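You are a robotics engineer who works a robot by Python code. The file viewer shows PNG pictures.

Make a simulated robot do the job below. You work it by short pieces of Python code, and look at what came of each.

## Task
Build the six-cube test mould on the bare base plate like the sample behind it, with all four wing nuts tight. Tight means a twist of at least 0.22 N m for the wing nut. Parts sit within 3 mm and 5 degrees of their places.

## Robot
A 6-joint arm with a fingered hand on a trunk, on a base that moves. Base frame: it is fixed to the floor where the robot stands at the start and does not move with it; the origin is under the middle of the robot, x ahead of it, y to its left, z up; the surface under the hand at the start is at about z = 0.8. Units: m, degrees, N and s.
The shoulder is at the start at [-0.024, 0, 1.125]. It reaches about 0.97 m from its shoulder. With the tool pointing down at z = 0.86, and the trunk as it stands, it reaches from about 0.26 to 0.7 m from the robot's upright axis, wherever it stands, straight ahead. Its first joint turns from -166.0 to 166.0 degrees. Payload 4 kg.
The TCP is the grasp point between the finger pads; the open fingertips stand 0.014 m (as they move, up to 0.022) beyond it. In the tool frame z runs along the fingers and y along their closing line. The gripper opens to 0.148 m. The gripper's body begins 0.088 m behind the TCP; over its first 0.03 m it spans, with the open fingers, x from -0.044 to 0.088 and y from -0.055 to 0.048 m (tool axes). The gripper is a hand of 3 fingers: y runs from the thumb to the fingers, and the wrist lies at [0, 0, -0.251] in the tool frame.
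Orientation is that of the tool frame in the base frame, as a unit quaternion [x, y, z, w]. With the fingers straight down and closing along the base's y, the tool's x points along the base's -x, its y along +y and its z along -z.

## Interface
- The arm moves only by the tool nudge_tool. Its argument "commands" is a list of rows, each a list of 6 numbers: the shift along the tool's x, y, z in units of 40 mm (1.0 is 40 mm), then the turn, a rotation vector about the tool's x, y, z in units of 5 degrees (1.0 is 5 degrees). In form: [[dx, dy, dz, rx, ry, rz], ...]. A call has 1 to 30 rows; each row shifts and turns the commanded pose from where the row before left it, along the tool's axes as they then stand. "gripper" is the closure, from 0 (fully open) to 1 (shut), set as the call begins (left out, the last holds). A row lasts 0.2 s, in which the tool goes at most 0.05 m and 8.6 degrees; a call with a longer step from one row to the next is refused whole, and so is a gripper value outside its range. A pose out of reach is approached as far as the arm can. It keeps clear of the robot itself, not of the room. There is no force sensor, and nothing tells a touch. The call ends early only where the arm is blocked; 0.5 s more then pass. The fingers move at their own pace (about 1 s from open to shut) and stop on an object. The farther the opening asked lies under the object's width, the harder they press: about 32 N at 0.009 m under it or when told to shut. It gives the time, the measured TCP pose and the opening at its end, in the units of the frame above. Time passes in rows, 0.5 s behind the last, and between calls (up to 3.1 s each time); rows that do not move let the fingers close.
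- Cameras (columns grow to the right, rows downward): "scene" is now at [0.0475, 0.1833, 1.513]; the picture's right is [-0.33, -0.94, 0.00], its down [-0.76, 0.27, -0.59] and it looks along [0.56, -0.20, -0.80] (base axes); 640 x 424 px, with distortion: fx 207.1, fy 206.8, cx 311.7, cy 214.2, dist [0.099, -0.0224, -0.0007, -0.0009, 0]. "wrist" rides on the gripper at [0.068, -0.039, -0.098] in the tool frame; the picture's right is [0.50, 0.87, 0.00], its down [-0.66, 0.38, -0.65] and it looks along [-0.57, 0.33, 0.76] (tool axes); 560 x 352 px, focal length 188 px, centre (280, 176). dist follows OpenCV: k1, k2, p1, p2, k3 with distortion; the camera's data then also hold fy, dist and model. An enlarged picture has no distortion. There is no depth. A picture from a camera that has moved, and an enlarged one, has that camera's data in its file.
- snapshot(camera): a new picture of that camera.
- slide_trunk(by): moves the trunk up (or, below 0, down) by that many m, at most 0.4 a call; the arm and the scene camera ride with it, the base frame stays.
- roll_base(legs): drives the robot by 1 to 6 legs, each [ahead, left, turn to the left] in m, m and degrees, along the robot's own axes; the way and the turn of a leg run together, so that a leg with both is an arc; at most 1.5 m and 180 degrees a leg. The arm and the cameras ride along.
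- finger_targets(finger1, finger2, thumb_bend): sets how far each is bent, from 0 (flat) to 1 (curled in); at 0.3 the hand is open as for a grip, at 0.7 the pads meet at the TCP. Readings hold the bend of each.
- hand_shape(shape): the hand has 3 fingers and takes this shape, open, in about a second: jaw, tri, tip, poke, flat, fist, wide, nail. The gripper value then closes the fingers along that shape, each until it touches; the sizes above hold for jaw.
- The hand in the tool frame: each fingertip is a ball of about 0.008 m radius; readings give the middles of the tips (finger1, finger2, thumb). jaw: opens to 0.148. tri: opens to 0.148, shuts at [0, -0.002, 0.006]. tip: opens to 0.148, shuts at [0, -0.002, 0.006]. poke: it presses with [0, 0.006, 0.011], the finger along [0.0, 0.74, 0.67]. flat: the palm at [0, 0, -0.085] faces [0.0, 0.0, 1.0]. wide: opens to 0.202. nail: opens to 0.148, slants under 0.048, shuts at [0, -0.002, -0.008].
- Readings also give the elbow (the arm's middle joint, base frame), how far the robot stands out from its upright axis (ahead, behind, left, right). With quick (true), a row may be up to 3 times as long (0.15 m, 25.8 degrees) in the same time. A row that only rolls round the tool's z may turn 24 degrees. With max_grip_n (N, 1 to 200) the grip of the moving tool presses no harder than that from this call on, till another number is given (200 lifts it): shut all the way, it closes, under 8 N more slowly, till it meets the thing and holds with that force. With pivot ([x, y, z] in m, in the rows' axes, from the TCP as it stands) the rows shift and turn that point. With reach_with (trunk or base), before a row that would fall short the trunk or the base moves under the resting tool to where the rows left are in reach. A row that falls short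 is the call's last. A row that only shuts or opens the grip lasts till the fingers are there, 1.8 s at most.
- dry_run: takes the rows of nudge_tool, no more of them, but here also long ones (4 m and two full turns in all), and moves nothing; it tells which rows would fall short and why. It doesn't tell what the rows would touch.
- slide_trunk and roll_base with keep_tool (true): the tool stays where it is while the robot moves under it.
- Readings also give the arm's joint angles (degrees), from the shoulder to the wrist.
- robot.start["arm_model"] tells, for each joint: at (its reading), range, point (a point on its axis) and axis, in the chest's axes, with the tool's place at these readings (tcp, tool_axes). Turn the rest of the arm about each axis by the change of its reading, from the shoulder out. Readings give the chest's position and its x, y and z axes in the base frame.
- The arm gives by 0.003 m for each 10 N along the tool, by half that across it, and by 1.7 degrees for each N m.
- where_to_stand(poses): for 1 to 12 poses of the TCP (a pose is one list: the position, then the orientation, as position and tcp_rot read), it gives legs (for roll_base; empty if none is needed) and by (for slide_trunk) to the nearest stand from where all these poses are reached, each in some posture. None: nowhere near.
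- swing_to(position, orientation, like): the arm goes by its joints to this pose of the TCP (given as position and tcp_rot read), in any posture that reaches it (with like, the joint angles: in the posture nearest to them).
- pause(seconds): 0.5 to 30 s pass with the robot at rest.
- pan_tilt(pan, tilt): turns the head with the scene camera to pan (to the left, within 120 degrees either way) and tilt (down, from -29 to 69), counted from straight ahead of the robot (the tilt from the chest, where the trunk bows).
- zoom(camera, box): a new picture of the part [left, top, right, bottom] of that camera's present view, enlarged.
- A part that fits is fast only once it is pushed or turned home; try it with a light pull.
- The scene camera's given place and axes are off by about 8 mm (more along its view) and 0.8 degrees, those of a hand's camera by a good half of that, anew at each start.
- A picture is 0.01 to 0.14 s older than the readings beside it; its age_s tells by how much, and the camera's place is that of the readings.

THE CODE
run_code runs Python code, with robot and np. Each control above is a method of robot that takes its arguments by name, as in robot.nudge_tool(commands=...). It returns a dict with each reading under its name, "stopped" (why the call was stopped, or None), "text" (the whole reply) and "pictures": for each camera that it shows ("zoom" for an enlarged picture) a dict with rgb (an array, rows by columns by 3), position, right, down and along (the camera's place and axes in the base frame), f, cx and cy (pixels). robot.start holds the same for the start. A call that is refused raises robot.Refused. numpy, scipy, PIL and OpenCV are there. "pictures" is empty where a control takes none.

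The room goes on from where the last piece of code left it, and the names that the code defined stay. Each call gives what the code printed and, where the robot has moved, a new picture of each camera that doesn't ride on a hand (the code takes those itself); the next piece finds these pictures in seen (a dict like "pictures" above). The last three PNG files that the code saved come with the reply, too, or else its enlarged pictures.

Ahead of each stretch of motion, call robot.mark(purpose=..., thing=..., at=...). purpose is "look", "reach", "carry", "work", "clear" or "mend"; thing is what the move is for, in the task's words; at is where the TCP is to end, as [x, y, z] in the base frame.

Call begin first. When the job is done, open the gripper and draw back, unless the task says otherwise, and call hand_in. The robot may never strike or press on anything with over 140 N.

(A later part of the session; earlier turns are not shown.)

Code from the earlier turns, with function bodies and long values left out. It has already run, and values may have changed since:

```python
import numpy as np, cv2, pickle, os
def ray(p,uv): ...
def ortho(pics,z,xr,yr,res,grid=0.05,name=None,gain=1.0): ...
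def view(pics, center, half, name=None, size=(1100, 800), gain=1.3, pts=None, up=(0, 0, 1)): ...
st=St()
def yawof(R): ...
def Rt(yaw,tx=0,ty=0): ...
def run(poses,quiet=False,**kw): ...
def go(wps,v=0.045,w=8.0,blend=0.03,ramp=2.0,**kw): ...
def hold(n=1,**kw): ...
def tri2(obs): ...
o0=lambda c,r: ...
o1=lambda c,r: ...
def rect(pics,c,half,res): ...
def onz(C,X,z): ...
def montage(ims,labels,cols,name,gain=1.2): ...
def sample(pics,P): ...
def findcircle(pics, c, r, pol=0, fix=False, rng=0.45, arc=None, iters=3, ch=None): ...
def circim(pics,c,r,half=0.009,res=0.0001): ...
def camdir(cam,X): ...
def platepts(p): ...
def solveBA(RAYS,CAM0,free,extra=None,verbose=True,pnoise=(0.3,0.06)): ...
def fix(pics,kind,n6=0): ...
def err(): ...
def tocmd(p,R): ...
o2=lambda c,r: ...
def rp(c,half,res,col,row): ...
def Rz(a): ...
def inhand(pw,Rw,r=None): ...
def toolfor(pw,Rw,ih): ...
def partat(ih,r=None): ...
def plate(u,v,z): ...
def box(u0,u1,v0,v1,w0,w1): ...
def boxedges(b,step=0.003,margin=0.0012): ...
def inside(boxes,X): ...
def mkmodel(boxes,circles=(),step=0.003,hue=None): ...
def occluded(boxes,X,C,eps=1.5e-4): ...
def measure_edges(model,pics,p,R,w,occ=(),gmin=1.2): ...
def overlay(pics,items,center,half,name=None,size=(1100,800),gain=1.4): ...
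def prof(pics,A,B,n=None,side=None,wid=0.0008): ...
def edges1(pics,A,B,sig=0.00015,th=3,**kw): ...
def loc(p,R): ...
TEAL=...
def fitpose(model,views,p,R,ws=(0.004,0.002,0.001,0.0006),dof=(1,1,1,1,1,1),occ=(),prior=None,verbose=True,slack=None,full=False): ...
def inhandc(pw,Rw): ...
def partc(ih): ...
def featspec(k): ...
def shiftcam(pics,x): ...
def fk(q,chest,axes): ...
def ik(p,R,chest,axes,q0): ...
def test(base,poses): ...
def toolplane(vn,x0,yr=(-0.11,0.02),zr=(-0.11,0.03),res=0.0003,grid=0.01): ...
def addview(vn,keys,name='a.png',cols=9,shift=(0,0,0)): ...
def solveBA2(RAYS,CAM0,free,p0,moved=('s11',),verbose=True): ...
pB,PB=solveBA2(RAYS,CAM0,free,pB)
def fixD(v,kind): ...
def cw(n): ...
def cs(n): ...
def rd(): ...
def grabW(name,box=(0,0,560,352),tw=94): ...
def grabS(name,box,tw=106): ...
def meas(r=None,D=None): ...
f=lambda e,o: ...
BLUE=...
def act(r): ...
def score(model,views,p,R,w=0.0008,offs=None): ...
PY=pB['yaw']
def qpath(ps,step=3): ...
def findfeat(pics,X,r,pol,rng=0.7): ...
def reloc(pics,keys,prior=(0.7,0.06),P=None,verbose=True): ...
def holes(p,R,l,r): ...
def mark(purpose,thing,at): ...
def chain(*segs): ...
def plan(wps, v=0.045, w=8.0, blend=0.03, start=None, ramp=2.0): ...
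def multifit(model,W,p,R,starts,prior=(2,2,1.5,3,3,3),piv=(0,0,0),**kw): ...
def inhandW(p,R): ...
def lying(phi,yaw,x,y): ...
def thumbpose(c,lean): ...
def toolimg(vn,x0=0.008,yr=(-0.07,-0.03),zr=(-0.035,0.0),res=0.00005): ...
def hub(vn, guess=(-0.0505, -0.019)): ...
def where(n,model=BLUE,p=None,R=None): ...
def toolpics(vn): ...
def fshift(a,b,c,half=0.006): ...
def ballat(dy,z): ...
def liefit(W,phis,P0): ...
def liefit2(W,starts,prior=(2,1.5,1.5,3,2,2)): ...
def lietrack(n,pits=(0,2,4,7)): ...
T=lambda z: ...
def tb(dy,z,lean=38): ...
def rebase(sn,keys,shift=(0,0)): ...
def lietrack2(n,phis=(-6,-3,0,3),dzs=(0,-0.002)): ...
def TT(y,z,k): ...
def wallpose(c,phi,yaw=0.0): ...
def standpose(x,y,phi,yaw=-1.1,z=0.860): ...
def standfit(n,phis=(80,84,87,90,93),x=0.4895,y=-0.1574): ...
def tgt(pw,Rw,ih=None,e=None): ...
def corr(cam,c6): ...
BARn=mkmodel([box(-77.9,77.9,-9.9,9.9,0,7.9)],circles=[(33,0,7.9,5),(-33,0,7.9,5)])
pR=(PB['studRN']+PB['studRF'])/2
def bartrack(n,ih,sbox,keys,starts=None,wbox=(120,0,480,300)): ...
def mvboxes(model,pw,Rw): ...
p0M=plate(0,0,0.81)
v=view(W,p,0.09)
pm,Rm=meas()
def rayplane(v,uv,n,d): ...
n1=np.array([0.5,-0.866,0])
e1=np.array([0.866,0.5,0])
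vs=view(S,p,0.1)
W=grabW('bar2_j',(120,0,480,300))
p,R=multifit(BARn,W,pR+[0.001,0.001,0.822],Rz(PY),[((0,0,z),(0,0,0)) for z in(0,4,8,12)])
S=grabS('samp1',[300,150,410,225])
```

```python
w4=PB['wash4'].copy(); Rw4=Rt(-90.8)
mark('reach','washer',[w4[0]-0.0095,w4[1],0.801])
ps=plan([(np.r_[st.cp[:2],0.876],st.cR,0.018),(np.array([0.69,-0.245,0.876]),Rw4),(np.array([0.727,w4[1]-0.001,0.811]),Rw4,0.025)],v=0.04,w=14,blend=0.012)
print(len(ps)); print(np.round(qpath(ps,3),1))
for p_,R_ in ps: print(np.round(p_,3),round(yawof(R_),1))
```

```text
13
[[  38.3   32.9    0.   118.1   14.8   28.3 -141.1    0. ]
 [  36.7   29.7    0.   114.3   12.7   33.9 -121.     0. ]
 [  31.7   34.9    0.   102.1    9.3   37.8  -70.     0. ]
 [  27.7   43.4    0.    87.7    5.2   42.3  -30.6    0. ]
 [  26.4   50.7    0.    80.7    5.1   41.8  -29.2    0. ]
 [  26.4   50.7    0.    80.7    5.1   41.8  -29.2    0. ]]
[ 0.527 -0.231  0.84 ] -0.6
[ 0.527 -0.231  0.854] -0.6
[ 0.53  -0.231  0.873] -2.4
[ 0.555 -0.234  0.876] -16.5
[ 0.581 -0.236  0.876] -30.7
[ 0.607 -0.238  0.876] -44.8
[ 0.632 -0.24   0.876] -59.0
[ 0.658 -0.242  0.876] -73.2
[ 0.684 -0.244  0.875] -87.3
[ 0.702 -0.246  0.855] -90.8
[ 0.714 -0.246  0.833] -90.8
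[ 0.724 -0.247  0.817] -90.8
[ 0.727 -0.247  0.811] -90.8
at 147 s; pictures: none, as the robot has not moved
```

```python
ps=plan([(np.r_[st.cp[:2],0.884],st.cR,0.02),(np.array([0.69,-0.245,0.88]),Rw4),(np.array([0.727,w4[1]-0.001,0.811]),Rw4,0.025)],v=0.04,w=14,blend=0.012)
run(ps,quick=True,gripper=0.775)
def mkring(ro,ri,h):
    A=np.radians(np.arange(0,360,8.0)); X=[];T=[]
    for r in(ro,ri): X.append(np.c_[r*np.cos(A),r*np.sin(A),np.full(len(A),h)]/1e3); T.append(np.c_[-np.sin(A),np.cos(A),0*A])
    X.append(np.c_[ro*np.cos(A),ro*np.sin(A),np.full(len(A),0.1)]/1e3); T.append(np.c_[-np.sin(A),np.cos(A),0*A])
    bx=[box(-ro*np.cos(a)*0.97,ro*np.cos(a)*0.97,-ro*np.sin(a)*0.97,ro*np.sin(a)*0.97,0.2,h-0.2) for a in np.radians([10,22,34,45,56,68,80])]
    return {'X':np.vstack(X),'T':np.vstack(T),'boxes':bx,'hue':None}
W=grabW('w4_a',(120,0,480,300))
c,r,e,E=findcircle(W,w4,0.0045,-1,rng=0.7); print(c,r,e)
c2,r2,e2,E=findcircle(W,c,0.01,1,rng=0.2); print(c2,r2,e2)
WASH=mkring(9.95,4.5,7.9)
pw4,Rq=fitpose(WASH,[W],[c[0],c[1],0.8],Rz(0),ws=(0.001,0.0006,0.0004),dof=(1,1,1,0,0,0))
overlay(W,[(WASH,pw4,Rq)],pw4,0.07,'b.png')
print(np.round(inhandW(pw4,Rq)[0]*1e3,1))
```

```text
t 149.7 stop=None pos [ 0.7277 -0.2457  0.8113] yaw -90.49 zax [-0.0014 -0.0014 -1.    ] open 0.0323
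   meas-cmd mm [0.7 1.1 0.3] deg [-0.08  0.08  0.31] bend [0.66, 0.66, 0.54] tips [[0.021, 0.0131, -0.0073], [-0.0208, 0.0116, -0.0072], [-0.0002, -0.0256, -0.0073]]
   q [26.2, 50.6, 0.0, 80.9, 5.0, 41.9, -29.2] chest [0.1626, 0.0204, 1.1294] base [0.2197, 0.0216, 0.1]
[ 0.75653788 -0.24488783  0.80790557] 0.004310898903325833 0.0999796710228869
[ 0.75673136 -0.24495607  0.80790557] 0.010060622547134685 0.04936493196906157
fit pos [ 756.16 -244.36  800.97] rpy [0. 0. 0.] ['99 pts med 0.04'] sd [0.34 0.34 0.51] off []
[ 1.6 28.4 10.3]
at 150 s; pictures: scene, b.png
```

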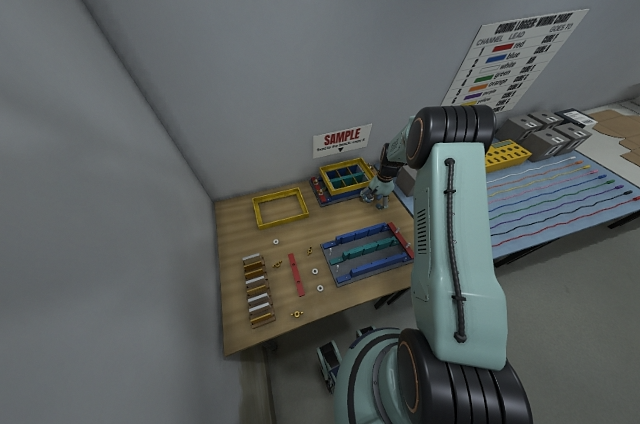

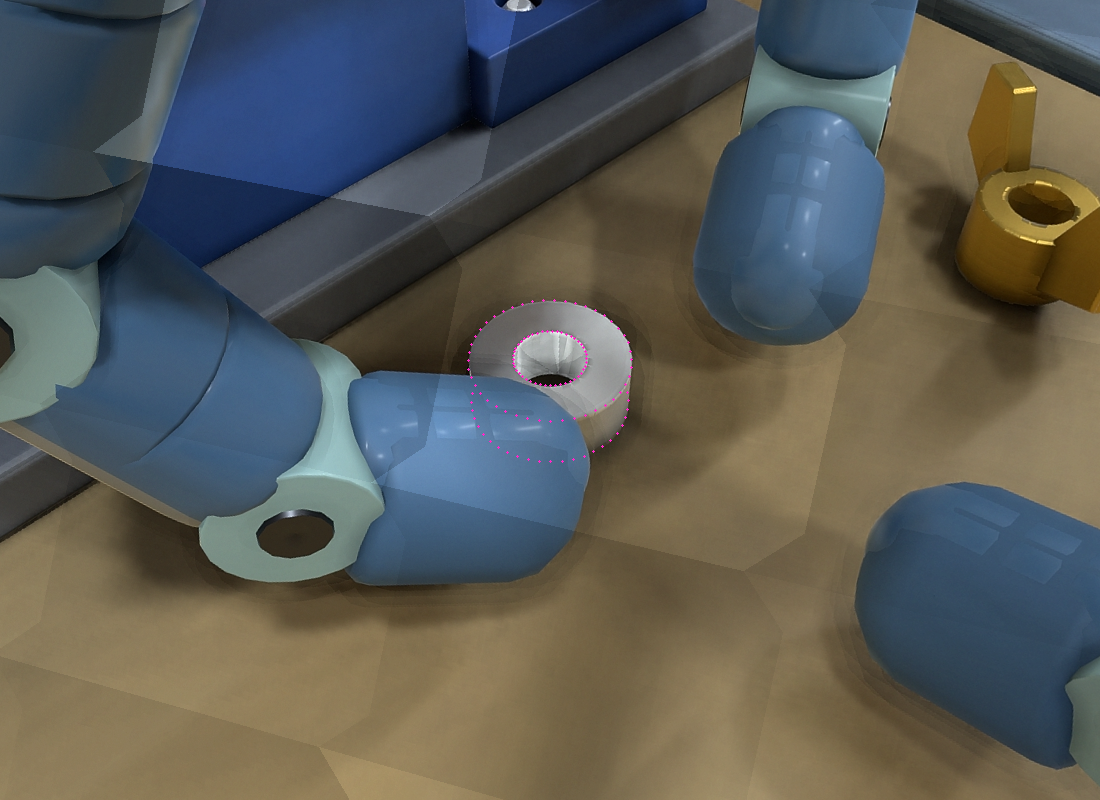

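```python
p0=st.cp.copy(); R0=st.cR
run([(p0+R0.apply(np.array(d)/1e3),R0) for d in((0.6,3,3.5),(1.2,8,7.5),(1.2,14,9),(1.2,18.5,9.7),(1.2,20.3,11.2))])
W=grabW('w4_b',(120,0,480,300))
pw4,Rq=fitpose(WASH,[W],pw4,Rz(0),ws=(0.002,0.001,0.0006,0.0004),dof=(1,1,1,0,0,0),prior=(3,3,0.7,1,1,1))
overlay(W,[(WASH,pw4,Rq)],pw4,0.07,'b.png')
print(np.round(inhandW(pw4,Rq)[0]*1e3,1))
```

```text
t 151.2 stop=None pos [ 0.7481 -0.244   0.8011] yaw -90.49 zax [-0.     -0.0028 -1.    ] open 0.0323
   meas-cmd mm [0.8 1.9 1.3] deg [-0.16  0.    0.31] bend [0.66, 0.66, 0.54] tips [[0.021, 0.0131, -0.0073], [-0.0208, 0.0116, -0.0072], [-0.0002, -0.0256, -0.0073]]
   q [25.3, 53.9, 0.0, 75.4, 4.6, 43.9, -28.0] chest [0.1625, 0.0205, 1.1294] base [0.2197, 0.0216, 0.1]
fit pos [ 756.28 -244.09  800.17] rpy [0. 0. 0.] ['115 pts med 0.04'] sd [0.18 0.25 0.35] off []
[0.  8.2 0.9]
at 151 s; pictures: scene, b.png
```

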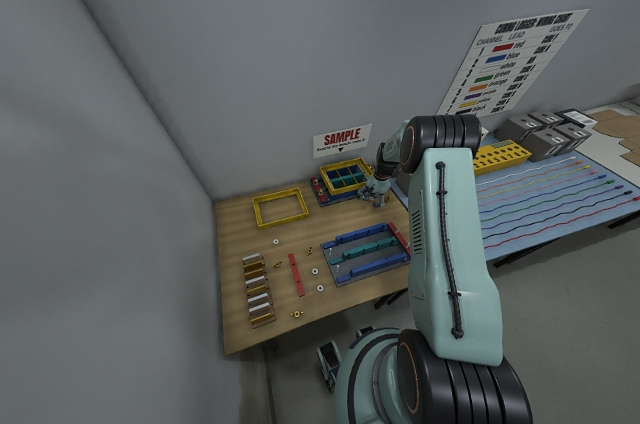

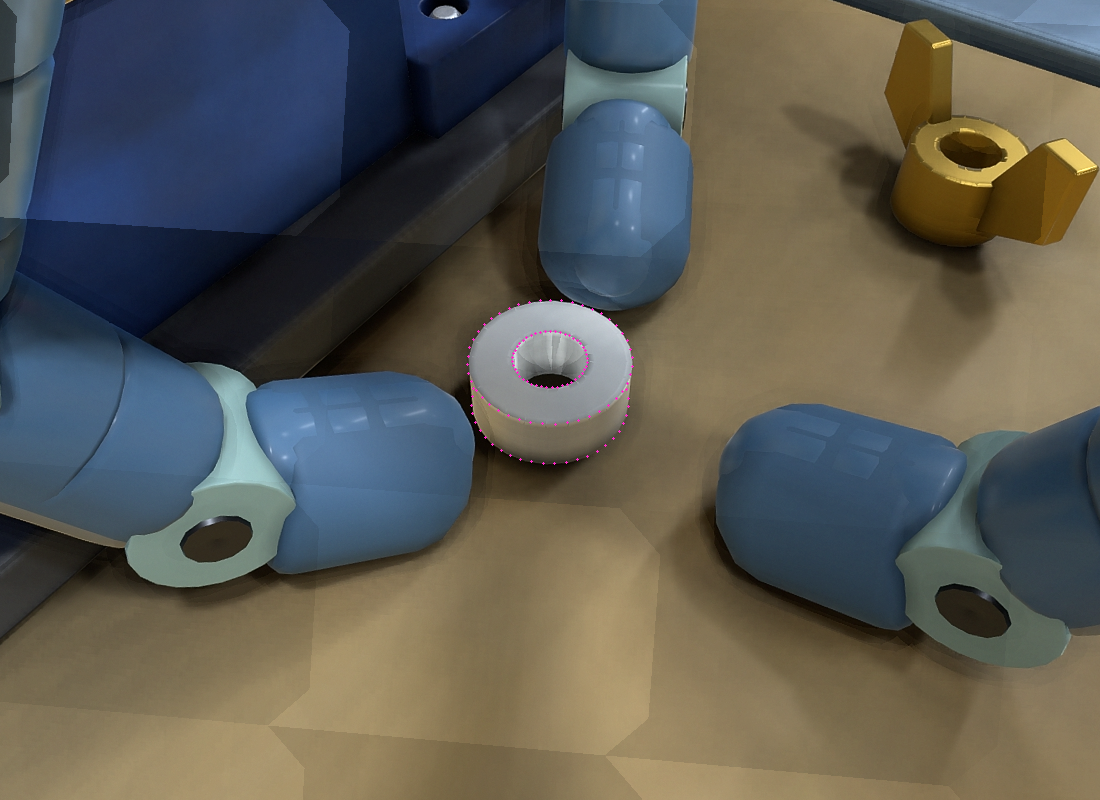

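```python
run([(st.cp+[0,0,-0.001],st.cR)]*3,gripper=0.9,max_grip_n=5)
W=grabW('w4_c',(120,0,480,300))
def washfit(W,p,R=None,dof=(1,1,1,0,0,0),prior=(4,4,1.0,5,5,1),starts=((0,0),),name='b.png'):
    R=R or Rz(0); res=[]
    for d in starts:
        d=np.r_[d,0][:3]
        a,b=fitpose(WASH,[W],p+np.array(d)/1e3,R,ws=(0.002,0.001,0.0006,0.0004),dof=dof,prior=prior,verbose=False); res.append((score(WASH,[W],a,b),a,b))
    res.sort(key=lambda x:-x[0]); a,b=fitpose(WASH,[W],res[0][1],res[0][2],ws=(0.0006,0.0004),dof=dof,prior=prior)
    if name: overlay(W,[(WASH,a,b)],a,0.06,name)
    print([int(x[0]) for x in res],'in hand',np.round(inhandW(a,b)[0]*1e3,1)); return a,b
pw4,Rq=washfit(W,pw4,starts=[(x,0) for x in(2,0,-2,-4,-6,-8)])
```

```text
t 152.2 stop=None pos [ 0.7485 -0.2444  0.8001] yaw -90.49 zax [-0.     -0.0028 -1.    ] open 0.0201
   meas-cmd mm [1.2 1.5 1.3] deg [-0.16  0.    0.31] bend [0.71, 0.72, 0.58] tips [[0.0145, 0.0082, -0.0085], [-0.0145, 0.0071, -0.0092], [0.0, -0.0165, -0.0088]]
   q [25.3, 54.0, 0.0, 75.4, 4.7, 43.7, -28.0] chest [0.1625, 0.0204, 1.1294] base [0.2197, 0.0216, 0.1]
fit pos [ 750.26 -244.7   800.2 ] rpy [0. 0. 0.] ['105 pts med 0.05'] sd [0.17 0.29 0.39] off []
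[90, 90, 90, 34, 24, 22] in hand [-0.2  1.7 -0.1]
at 152 s; pictures: scene, b.png
```

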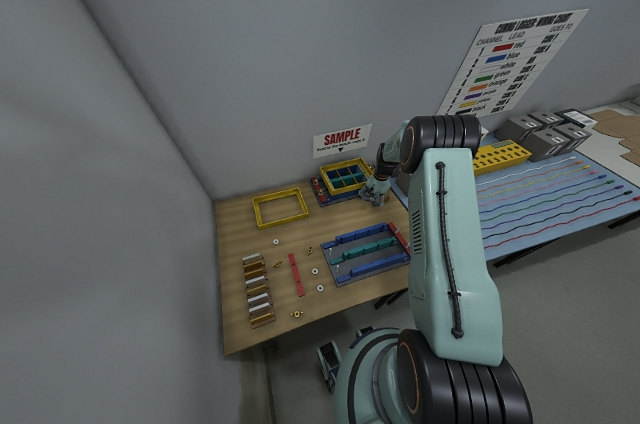

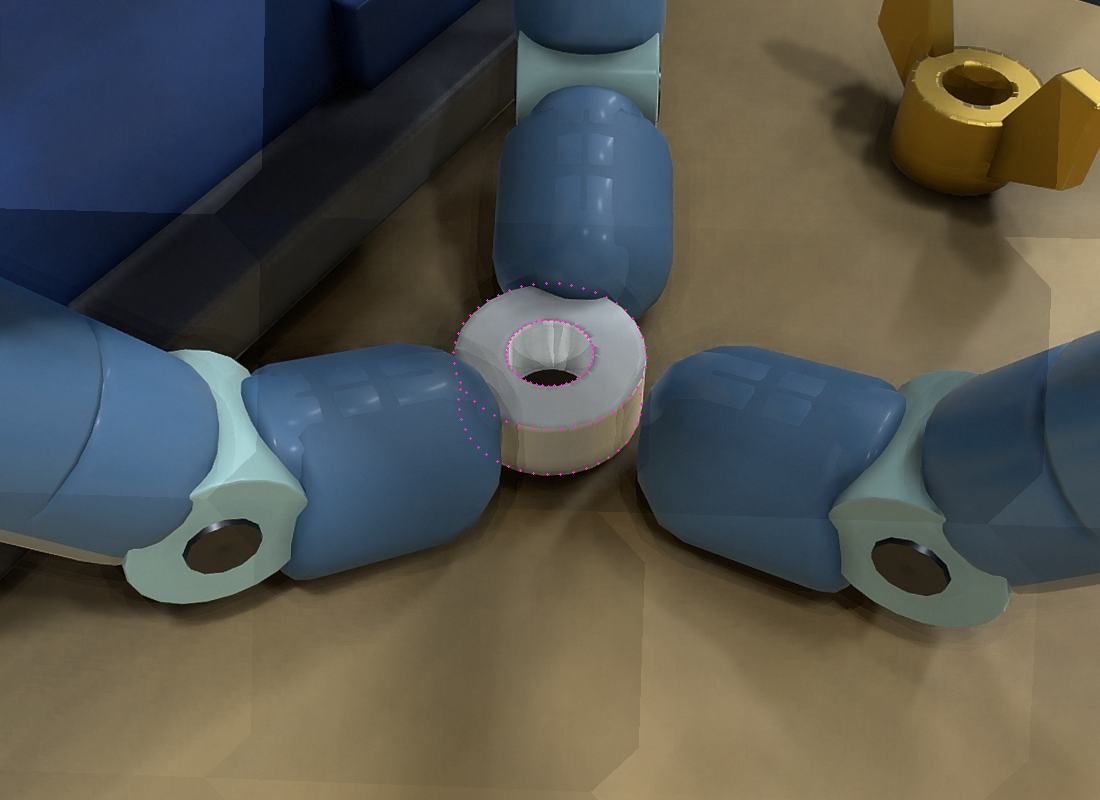

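```python
hold(3,gripper=1,max_grip_n=5)
mark('carry','washer',PB['studRF']+[0,0,-0.025])
run([(st.cp+np.array(d)/1e3,st.cR) for d in((0,0,3),(-2,0,9),(-6,0,17))])
W=grabW('w4_d',(160,40,440,260))
pm,Rm=meas()
pw,Rq=washfit(W,pm,dof=(1,1,1,1,1,0),starts=[(0,0,0),(0,0,-2),(2,0,0),(6,0,-16)])
```

```text
t 153.1 stop=None pos [ 0.7486 -0.2444  0.8002] yaw -90.49 zax [-0.     -0.0028 -1.    ] open 0.0183
   meas-cmd mm [1.3 1.5 1.4] deg [-0.16  0.    0.31] bend [0.72, 0.72, 0.58] tips [[0.0135, 0.0073, -0.0085], [-0.0129, 0.007, -0.0083], [0.0, -0.0165, -0.0088]]
   q [25.3, 54.0, 0.0, 75.4, 4.7, 43.7, -28.0] chest [0.1625, 0.0204, 1.1294] base [0.2197, 0.0216, 0.1]
t 154.2 stop=None pos [ 0.7418 -0.244   0.8161] yaw -90.66 zax [ 0.0014 -0.0014 -1.    ] open 0.0183
   meas-cmd mm [0.5 2.  0.3] deg [-0.08 -0.08  0.14] bend [0.72, 0.72, 0.58] tips [[0.0135, 0.0073, -0.0085], [-0.0129, 0.007, -0.0083], [0.0, -0.0165, -0.0088]]
   q [25.6, 51.5, 0.0, 77.7, 4.7, 43.9, -28.3] chest [0.1625, 0.0204, 1.1294] base [0.2197, 0.0216, 0.1]
fit pos [ 742.5  -243.89  817.7 ] rpy [-0.91 -0.99  0.02] ['97 pts med 0.06'] sd [0.27 0.42 0.49 0.99 1.08] off []
[77, 76, 47, 20] in hand [ 0.1  0.7 -1.6]
at 154 s; pictures: scene, b.png
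```

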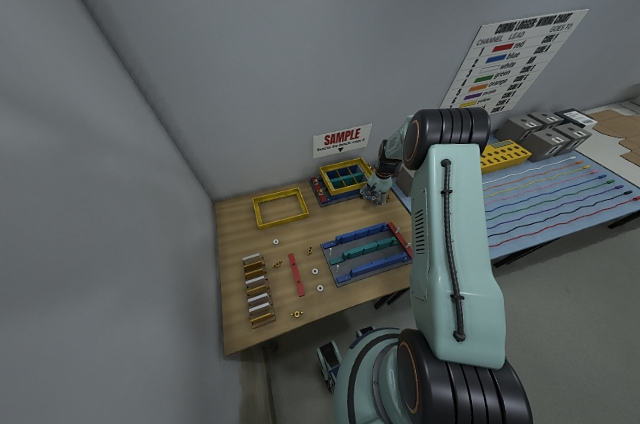

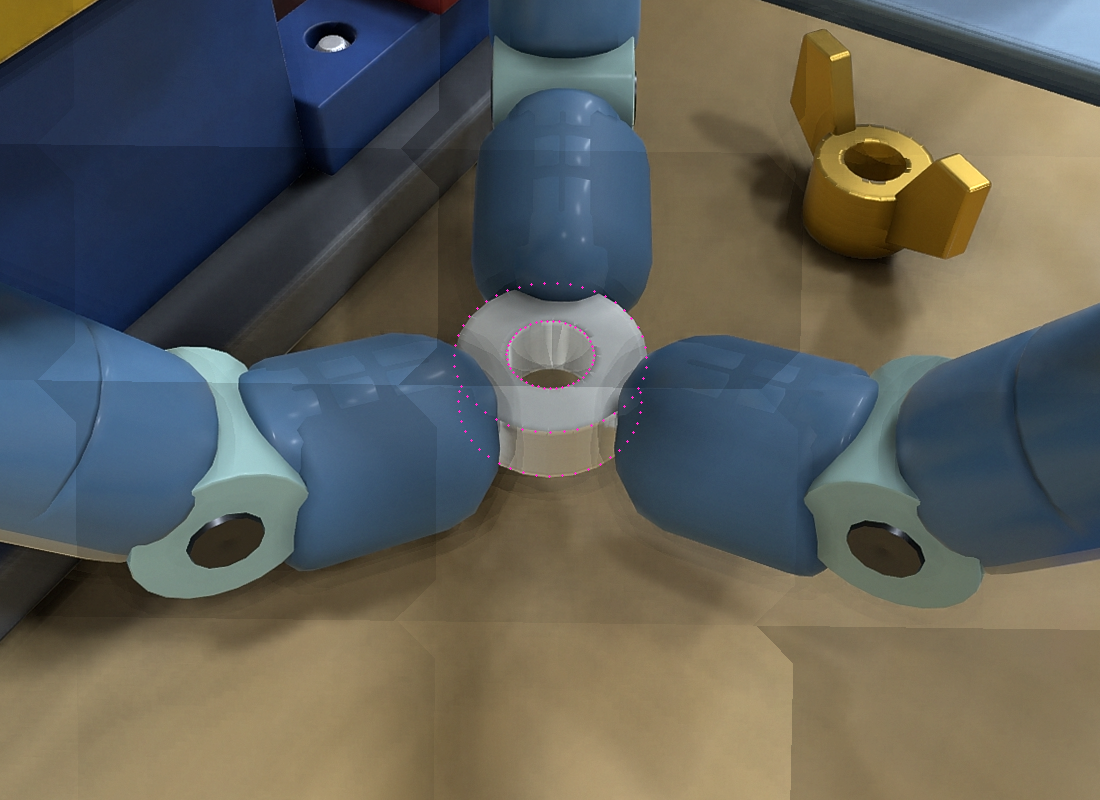

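```python
ihw=(np.array([-0.0002,0.0008,-0.0011]),None)
Rs=Rt(-60.8); s=PB['studRF']
e=np.array([0.0,0.0013,0.0005])
ph=np.r_[s[:2],0.8625]-Rs.apply(ihw[0])-e
go([(np.array([0.715,-0.245,0.875]),Rt(-85),0.03),(np.r_[ph[:2],0.878],Rs),(ph,Rs,0.01)],v=0.04,blend=0.01)
# the walls as they really stand, in the plate's frame
MB=mvboxes(TEAL,np.array([-0.0005,0,0]),Rz(0))+mvboxes(BLUE,np.array([0.0665,0.0005,0]),Rz(0))+mvboxes(BLUE,np.array([-0.067,0.0004,0]),Rz(180))
MOULD=mkmodel(MB)
def wrloc(W,model=None,name=None,center=None,half=0.12):
    model=model or MOULD
    pw,Rw=fitpose(model,[W],p0M,Rz(PY),ws=(0.003,0.002,0.001,0.0006,0.0004),dof=(1,1,1,0,0,0),prior=(3,3,2,1,1,1))
    if name: overlay(W,[(model,pw,Rw)],center if center is not None else meas()[0]+[0,0,-0.02],half,name)
    print('wrist offset',np.round((pw-p0M)*1e3,2)); return pw-p0M
W=grabW('w4_e',(60,0,520,330))
off=wrloc(W,name='a.png')
pm,Rm=meas(); pw,Rq=washfit(W,pm+Rm.apply(ihw[0]),dof=(1,1,1,1,1,0),starts=[(0,0,0),(0,0,-2)])
print('washer-stud',np.round((pw-off-s)*1e3,2))
```

```text
t 156.6 stop=None pos [ 0.5572 -0.2383  0.8617] yaw -60.93 zax [-0.0017  0.001  -1.    ] open 0.0181
   meas-cmd mm [-0.5  1.4  0.8] deg [ 0.06  0.1  -0.13] bend [0.72, 0.72, 0.58] tips [[0.0135, 0.0073, -0.0085], [-0.0129, 0.007, -0.0083], [0.0, -0.0165, -0.0088]]
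   q [35.6, 30.4, 0.0, 116.4, 9.8, 27.5, -73.3] chest [0.1625, 0.0204, 1.1294] base [0.2197, 0.0216, 0.1]
fit pos [ 529.13 -102.18  809.36] rpy [ 0.    0.   -0.77] ['288 pts med 0.12'] sd [0.06 0.06 0.11] off []
wrist offset [ 1.8  -0.25 -0.64]
fit pos [ 558.22 -238.42  862.93] rpy [ 0.07 -1.17  0.  ] ['97 pts med 0.08'] sd [0.45 0.3  0.53 1.05 1.03] off []
[82, 74] in hand [-0.6  0.8 -1.2]
washer-stud [-2.05  0.01  7.53]
at 157 s; pictures: scene, a.png, b.png
```

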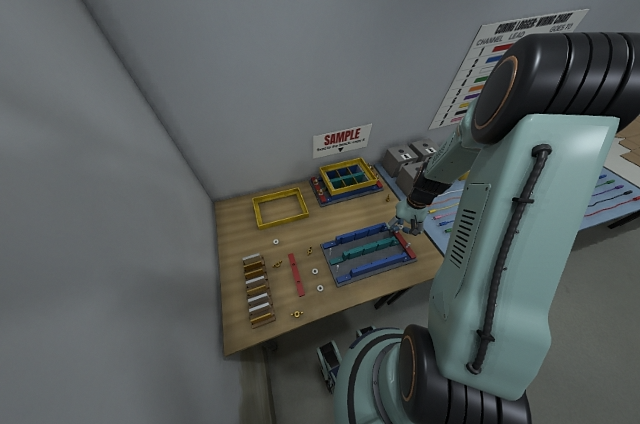

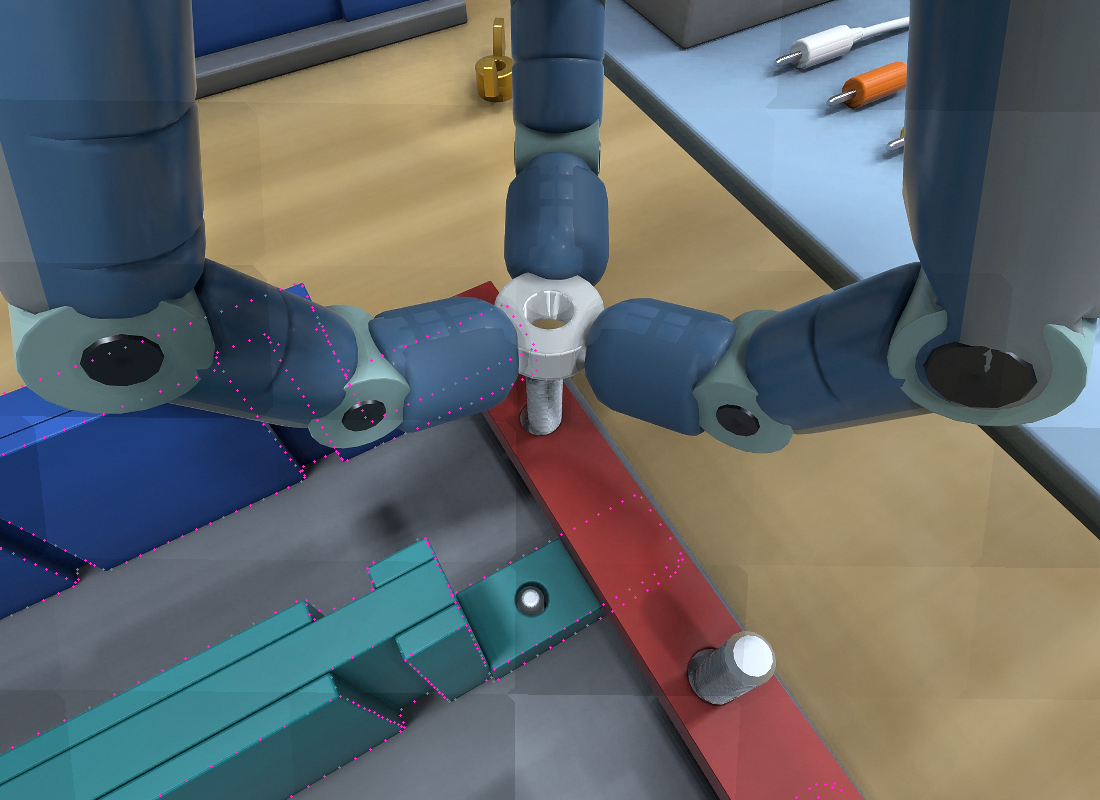

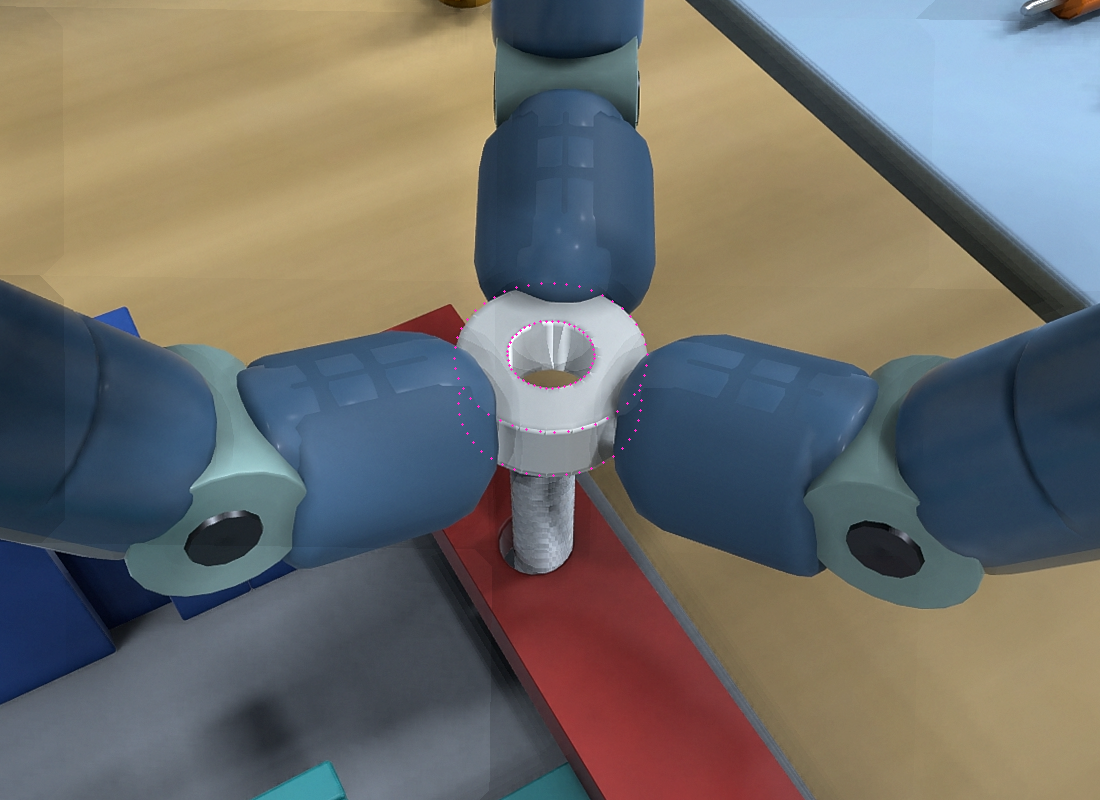

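```python
for k in('studRN','dRM'):
    o=findfeat(W,PB[k]+off,*featspec(k)); print(k,None if o is None else (np.round((o[0]-PB[k]-off)*1e3,2),o[1],o[2]))
S=reloc(grabS('w4_e',[300,190,440,310]),['studLN','studLF','wash1','wash2','studRN'])
overlay(S,[(WASH,pw-off,Rq)],pw-off,0.06,'a.png')
p3,R3,o3=fitpose(WASH,[S],pw-off,Rq,ws=(0.002,0.001,0.0006),dof=(1,1,0,0,0,0),full=True); print(np.round((p3-s)*1e3,2))
```

```text
studRN (array([-0.15,  0.13,  0.  ]), np.float64(0.0029611509088060444), 0.011419753074097769)
dRM (array([-0.09,  0.04,  0.  ]), np.float64(0.0018527620105152917), 0.056339256524890455)
reloc [-0.08  0.07  0.14  0.    0.   -0.01] cost 0.3 {'studLN': [0.07, -0.01], 'studLF': [0.15, -0.06], 'wash1': [0.15, -0.06], 'wash2': [0.06, -0.05], 'studRN': [0.16, 0.02]}
fit pos [ 556.41 -238.17  863.58] rpy [ 0.07 -1.17  0.  ] ['110 pts med 0.13'] sd [0.12 0.12] off []
[-2.06  0.01  7.53]
at 157 s; pictures: a.png
```

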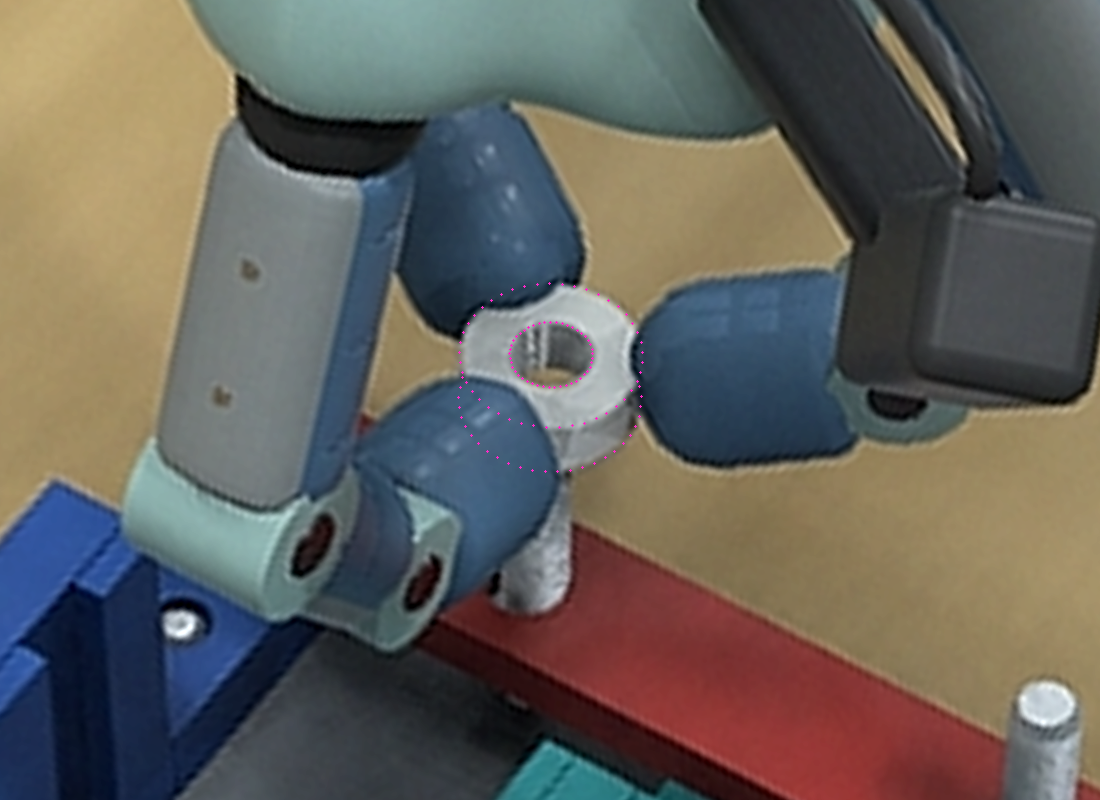

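```python
p0=st.cp.copy()
run([(p0+np.array([2.2,0,-2.5])/1e3,st.cR),(p0+np.array([2.2,0,-5.5])/1e3,st.cR)])
def washcheck(n,s,ih=None,pic=True):
    W=grabW(n,(60,0,520,330)); off=wrloc(W)
    pm,Rm=meas(); pw,Rq=washfit(W,pm+Rm.apply(ihw[0]),dof=(1,1,1,1,1,0),starts=[(0,0,0),(0,0,-2)],name='b.png' if pic else None)
    d=pw-off-s; print('washer-stud',np.round(d*1e3,2)); return d
d=washcheck('w4_f',s)
```

```text
t 157.5 stop=None pos [ 0.5583 -0.2382  0.8579] yaw -60.93 zax [-0.0017  0.001  -1.    ] open 0.0179
   meas-cmd mm [-1.6  1.5  2.5] deg [ 0.06  0.1  -0.13] bend [0.72, 0.72, 0.58] tips [[0.0135, 0.0073, -0.0085], [-0.0129, 0.007, -0.0083], [0.0, -0.0165, -0.0088]]
   q [35.4, 31.1, 0.0, 116.1, 9.9, 27.1, -73.2] chest [0.1624, 0.0204, 1.1294] base [0.2197, 0.0216, 0.1]
fit pos [ 528.02 -101.93  808.91] rpy [ 0.    0.   -0.77] ['282 pts med 0.11'] sd [0.06 0.06 0.12] off []
wrist offset [ 0.69  0.   -1.09]
fit pos [ 559.19 -237.85  857.7 ] rpy [ 0.69 -0.42 -0.01] ['93 pts med 0.05'] sd [0.41 0.27 0.49 1.03 1.  ] off []
[78, 69] in hand [-0.2  0.9  0.2]
washer-stud [0.04 0.34 2.73]
at 157 s; pictures: scene, b.png
```

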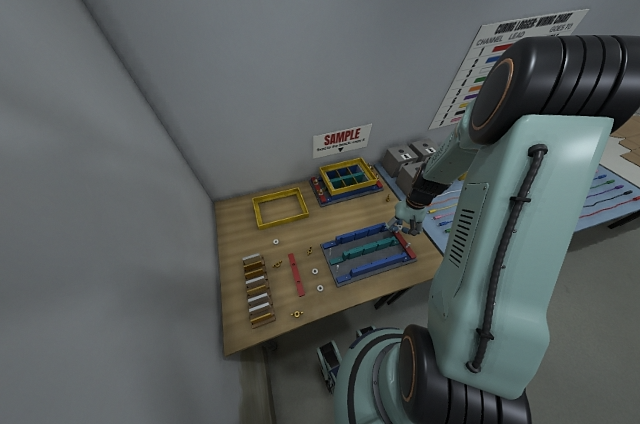

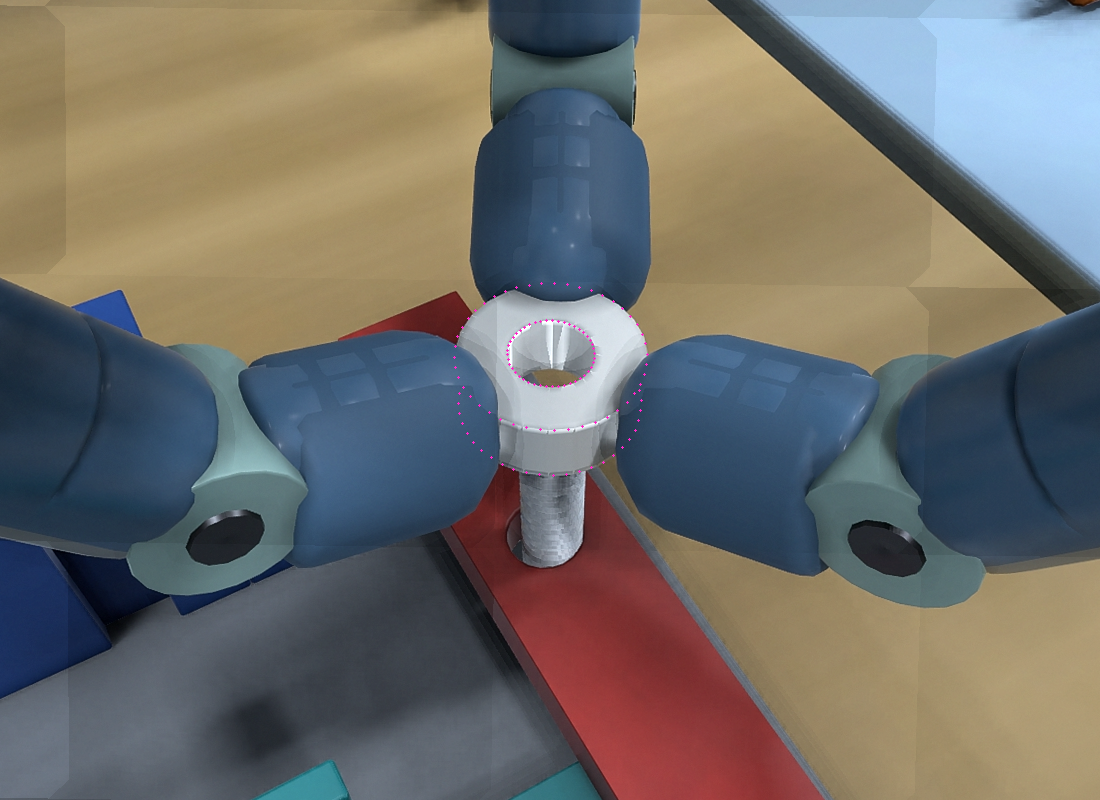

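```python
p0=st.cp+[0,-0.0002,0]
run([(p0+[0,0,-z/1e3],st.cR) for z in(2,4.5,8,13,19,24,27)])
d=washcheck('w4_g',s)
```

```text
t 159.4 stop=None pos [ 0.559  -0.2388  0.8288] yaw -60.93 zax [-0.0017  0.001  -1.    ] open 0.0178
   meas-cmd mm [-0.9  1.1  0.4] deg [ 0.06  0.1  -0.13] bend [0.71, 0.72, 0.58] tips [[0.0153, 0.007, -0.01], [-0.0129, 0.007, -0.0083], [0.0, -0.0165, -0.0088]]
   q [35.2, 34.9, 0.0, 115.5, 11.1, 23.9, -74.3] chest [0.1625, 0.0205, 1.1294] base [0.2197, 0.0216, 0.1]
fit pos [ 528.19 -102.49  810.56] rpy [ 0.    0.   -0.77] ['281 pts med 0.12'] sd [0.06 0.05 0.09] off []
wrist offset [ 0.87 -0.56  0.56]
fit pos [ 559.2  -239.43  831.44] rpy [-0.47 -1.39  0.  ] ['97 pts med 0.06'] sd [0.38 0.26 0.47 0.93 0.9 ] off []
[70, 46] in hand [-0.7 -0.2 -2.6]
washer-stud [ -0.12  -0.69 -25.17]
at 159 s; pictures: scene, b.png
```

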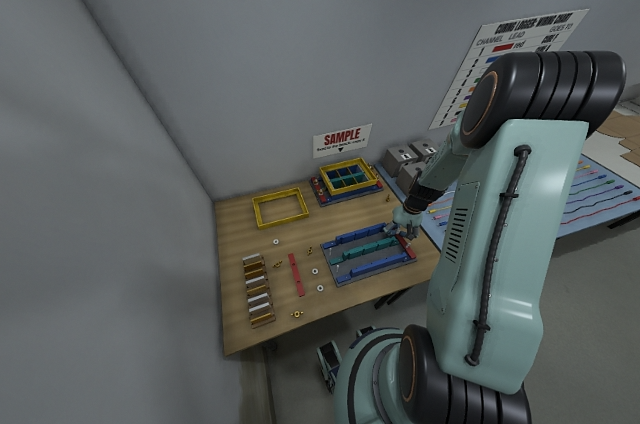

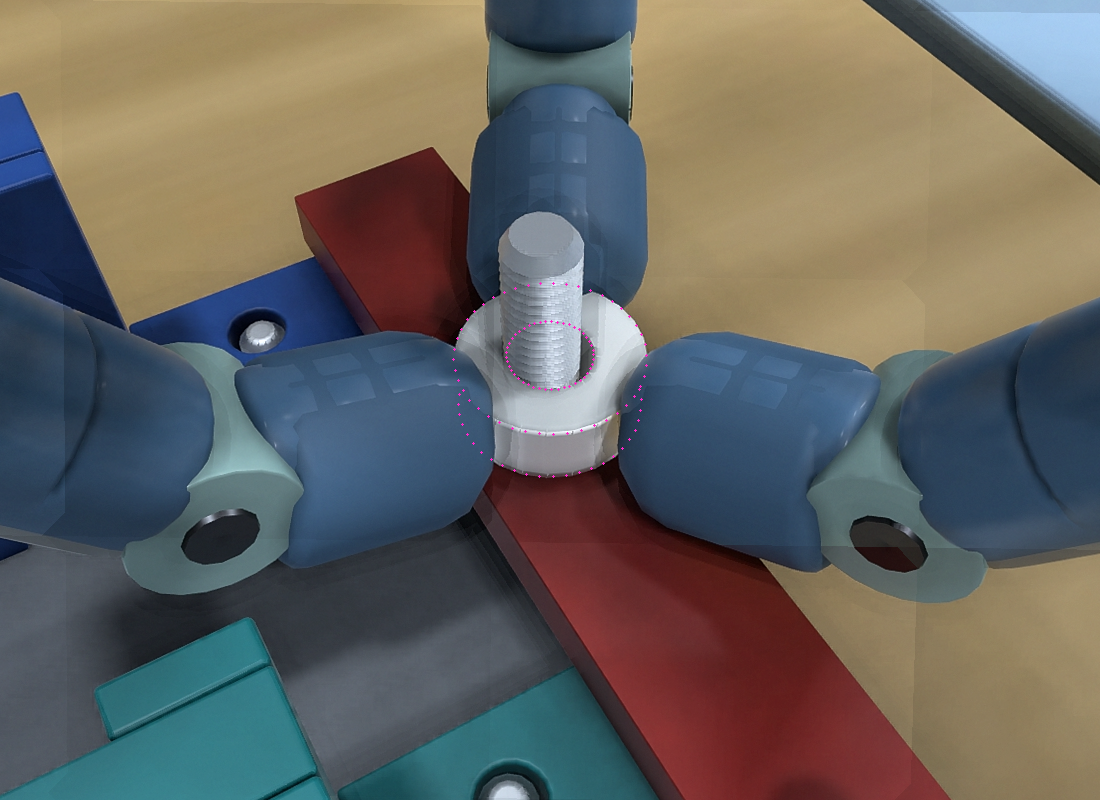

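```python
mark('clear','washer',st.cp+[0,0,0.05])
hold(1,gripper=0.775,quiet=True)
w3=PB['wash3']; mark('reach','washer',[w3[0],w3[1],0.80])
ps=plan([(np.r_[st.cp[:2],0.882],Rs,0.02),(np.array([w3[0]-0.01,w3[1]-0.03,0.88]),Rs),(np.array([w3[0]+0.0005,w3[1]-0.0005,0.83]),Rs,0.03),(np.array([w3[0]+0.0005,w3[1]-0.0005,0.7992]),Rs,0.008)],v=0.046,blend=0.012)
print(len(ps)); run(ps)
W=grabW('w3_a',(160,40,440,260))
pw,Rq=washfit(W,np.r_[w3[:2],0.8],starts=[(0,0),(1.5,1.5),(-1.5,1.5)])
```

```text
19
t 164.5 stop=None pos [0.68   0.2102 0.7998] yaw -60.93 zax [-0.0017  0.001  -1.    ] open 0.0337
   meas-cmd mm [-2.7  1.1  0.6] deg [ 0.06  0.1  -0.13] bend [0.66, 0.66, 0.54] tips [[0.0204, 0.0114, -0.0084], [-0.0207, 0.0119, -0.0073], [0.0008, -0.0252, -0.0081]]
   q [-21.3, 44.1, 0.0, 98.8, -5.1, 30.1, -3.6] chest [0.1625, 0.0204, 1.1294] base [0.2197, 0.0216, 0.1]
fit pos [681.89 211.42 800.3 ] rpy [0. 0. 0.] ['114 pts med 0.04'] sd [0.25 0.15 0.35] off []
[94, 93, 92] in hand [ 0.2  2.3 -0.5]
at 164 s; pictures: scene, b.png
```

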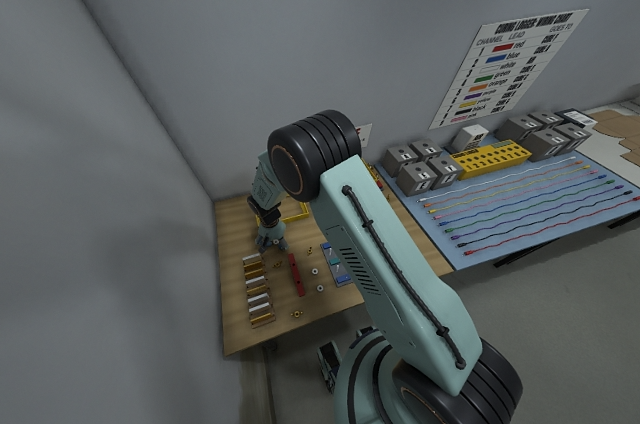

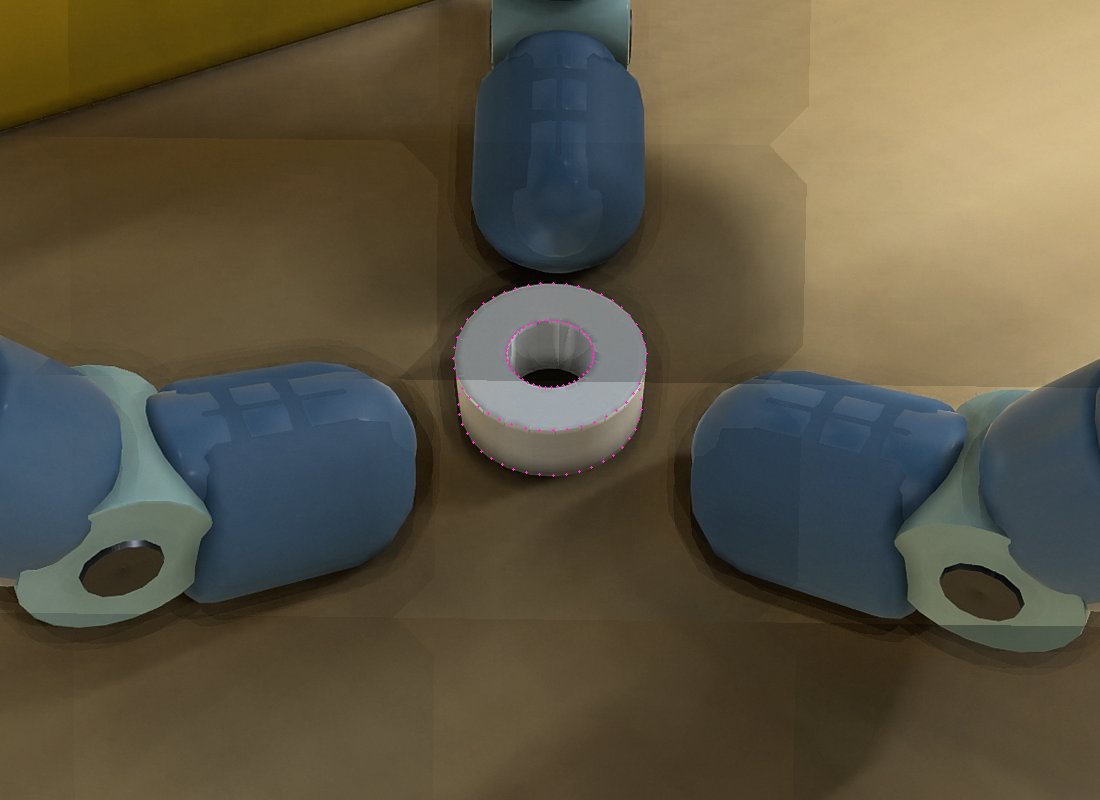

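```python
def tipr(): return np.round([np.hypot(t[0],t[1])*1e3 for t in st.r['fingertips']],1)
hold(4,gripper=1,max_grip_n=5)
s=PB['studRN']; mark('carry','washer',s+[0,0,-0.025])
run([(st.cp+np.array(d)/1e3,st.cR) for d in((0,0,4),(0,0,12),(0,0,20))]); print(tipr())
assert tipr().mean()>13
e=np.array([-0.0015,0.0013,0.0008])
ph=np.r_[s[:2],0.8595]-Rs.apply(ihw[0])-e
go([(np.array([0.665,0.18,0.88]),Rs,0.03),(np.r_[ph[:2],0.88],Rs),(ph,Rs,0.01)],v=0.046,blend=0.01)
d=washcheck('w3_b',s)
```

```text
t 166.2 stop=None pos [0.6799 0.2101 0.7998] yaw -60.93 zax [-0.0017  0.001  -1.    ] open 0.0173
   meas-cmd mm [-2.8  1.   0.6] deg [ 0.06  0.1  -0.13] bend [0.72, 0.72, 0.58] tips [[0.0127, 0.0081, -0.0095], [-0.0128, 0.0063, -0.0083], [0.0002, -0.0164, -0.0095]]
   q [-21.3, 44.1, 0.0, 98.8, -5.1, 30.1, -3.7] chest [0.1625, 0.0204, 1.1294] base [0.2197, 0.0216, 0.1]
t 167.2 stop=None pos [0.6813 0.2112 0.8213] yaw -60.93 zax [-0.0007  0.0027 -1.    ] open 0.0173
   meas-cmd mm [-1.4  2.1  2.1] deg [ 0.16  0.04 -0.13] bend [0.72, 0.72, 0.58] tips [[0.0127, 0.0081, -0.0095], [-0.0128, 0.0063, -0.0083], [0.0002, -0.0164, -0.0095]]
   q [-21.3, 41.5, 0.0, 99.3, -4.8, 32.1, -3.9] chest [0.1625, 0.0204, 1.1294] base [0.2197, 0.0216, 0.1]
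[15.1 14.3 16.4]
t 170.6 stop=None pos [ 0.4924 -0.2379  0.8596] yaw -60.87 zax [-0.0027 -0.0007 -1.    ] open 0.0168
   meas-cmd mm [-0.8  0.9  2. ] deg [-0.04  0.16 -0.07] bend [0.72, 0.72, 0.58] tips [[0.0143, 0.0066, -0.0096], [-0.0131, 0.008, -0.0089], [0.0002, -0.0164, -0.0095]]
   q [40.8, 27.2, 0.0, 126.3, 13.3, 21.4, -82.2] chest [0.1625, 0.0205, 1.1294] base [0.2197, 0.0216, 0.1]
fit pos [ 526.85 -102.19  809.92] rpy [ 0.    0.   -0.77] ['460 pts med 0.13'] sd [0.05 0.04 0.07] off []
wrist offset [-0.48 -0.27 -0.08]
fit pos [ 491.6  -238.03  859.38] rpy [ 0.16 -0.39  0.01] ['97 pts med 0.07'] sd [0.48 0.31 0.56 1.14 1.  ] off []
[71, 26] in hand [ 0.3 -0.7  0.2]
washer-stud [-0.45 -0.47  3.41]
at 171 s; pictures: scene, b.png
```

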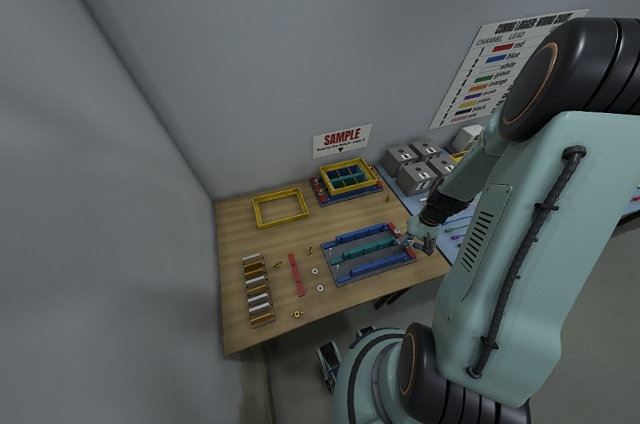

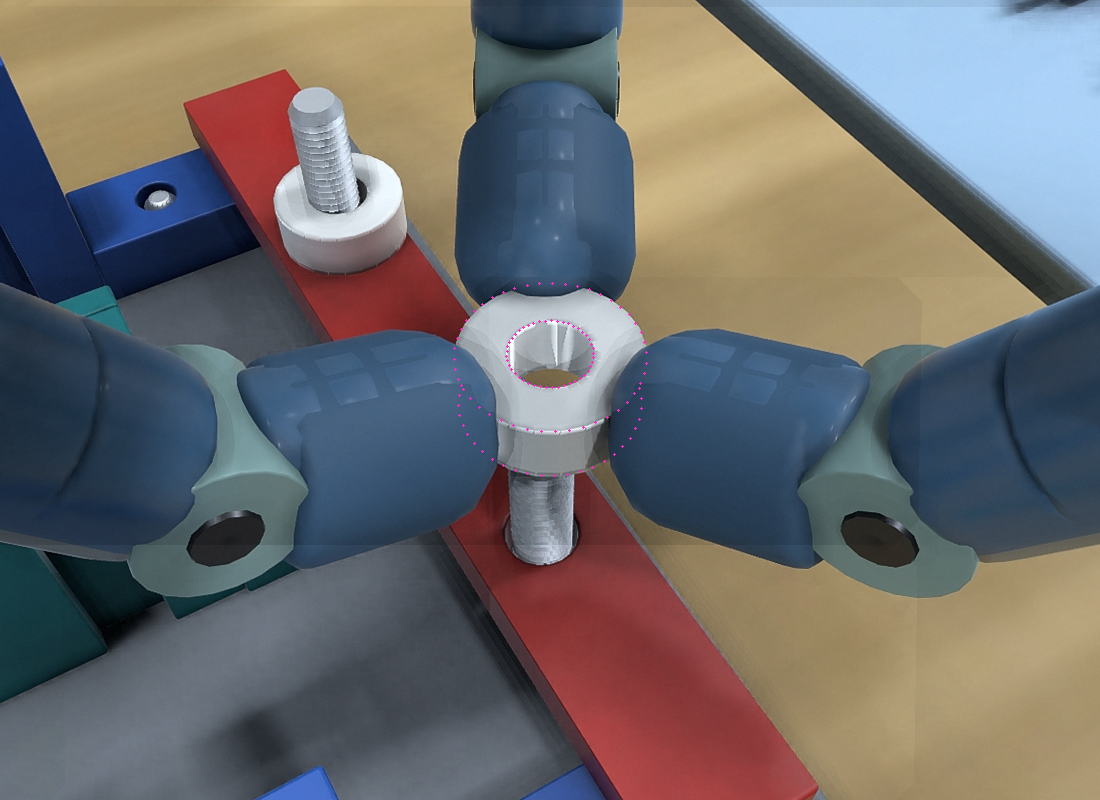

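```python
p0=st.cp+[0.0006,0.0008,0]
run([(p0+[0,0,-z/1e3],st.cR) for z in(1.5,3.5,6,9.5,14.5,20,25,27.6)])
d=washcheck('w3_c',s)
```

```text
t 172.7 stop=None pos [ 0.4943 -0.2377  0.8312] yaw -60.87 zax [-0.001  -0.0017 -1.    ] open 0.0168
   meas-cmd mm [0.5 0.3 1.2] deg [-0.1   0.06 -0.07] bend [0.72, 0.72, 0.58] tips [[0.0136, 0.008, -0.0095], [-0.0143, 0.007, -0.0095], [0.0002, -0.0164, -0.0095]]
   q [40.3, 31.3, 0.0, 125.9, 15.8, 17.7, -84.3] chest [0.1625, 0.0205, 1.1294] base [0.2197, 0.0216, 0.1]
fit pos [ 527.07 -102.92  808.55] rpy [ 0.    0.   -0.77] ['385 pts med 0.11'] sd [0.05 0.03 0.07] off []
wrist offset [-0.25 -0.99 -1.45]
fit pos [ 492.92 -238.32  830.55] rpy [-0.51 -0.6   0.  ] ['98 pts med 0.06'] sd [0.39 0.27 0.48 1.05 1.  ] off []
[69, 38] in hand [ 0.2 -1.5  0.6]
washer-stud [  0.63  -0.03 -24.05]
at 173 s; pictures: scene, b.png
```

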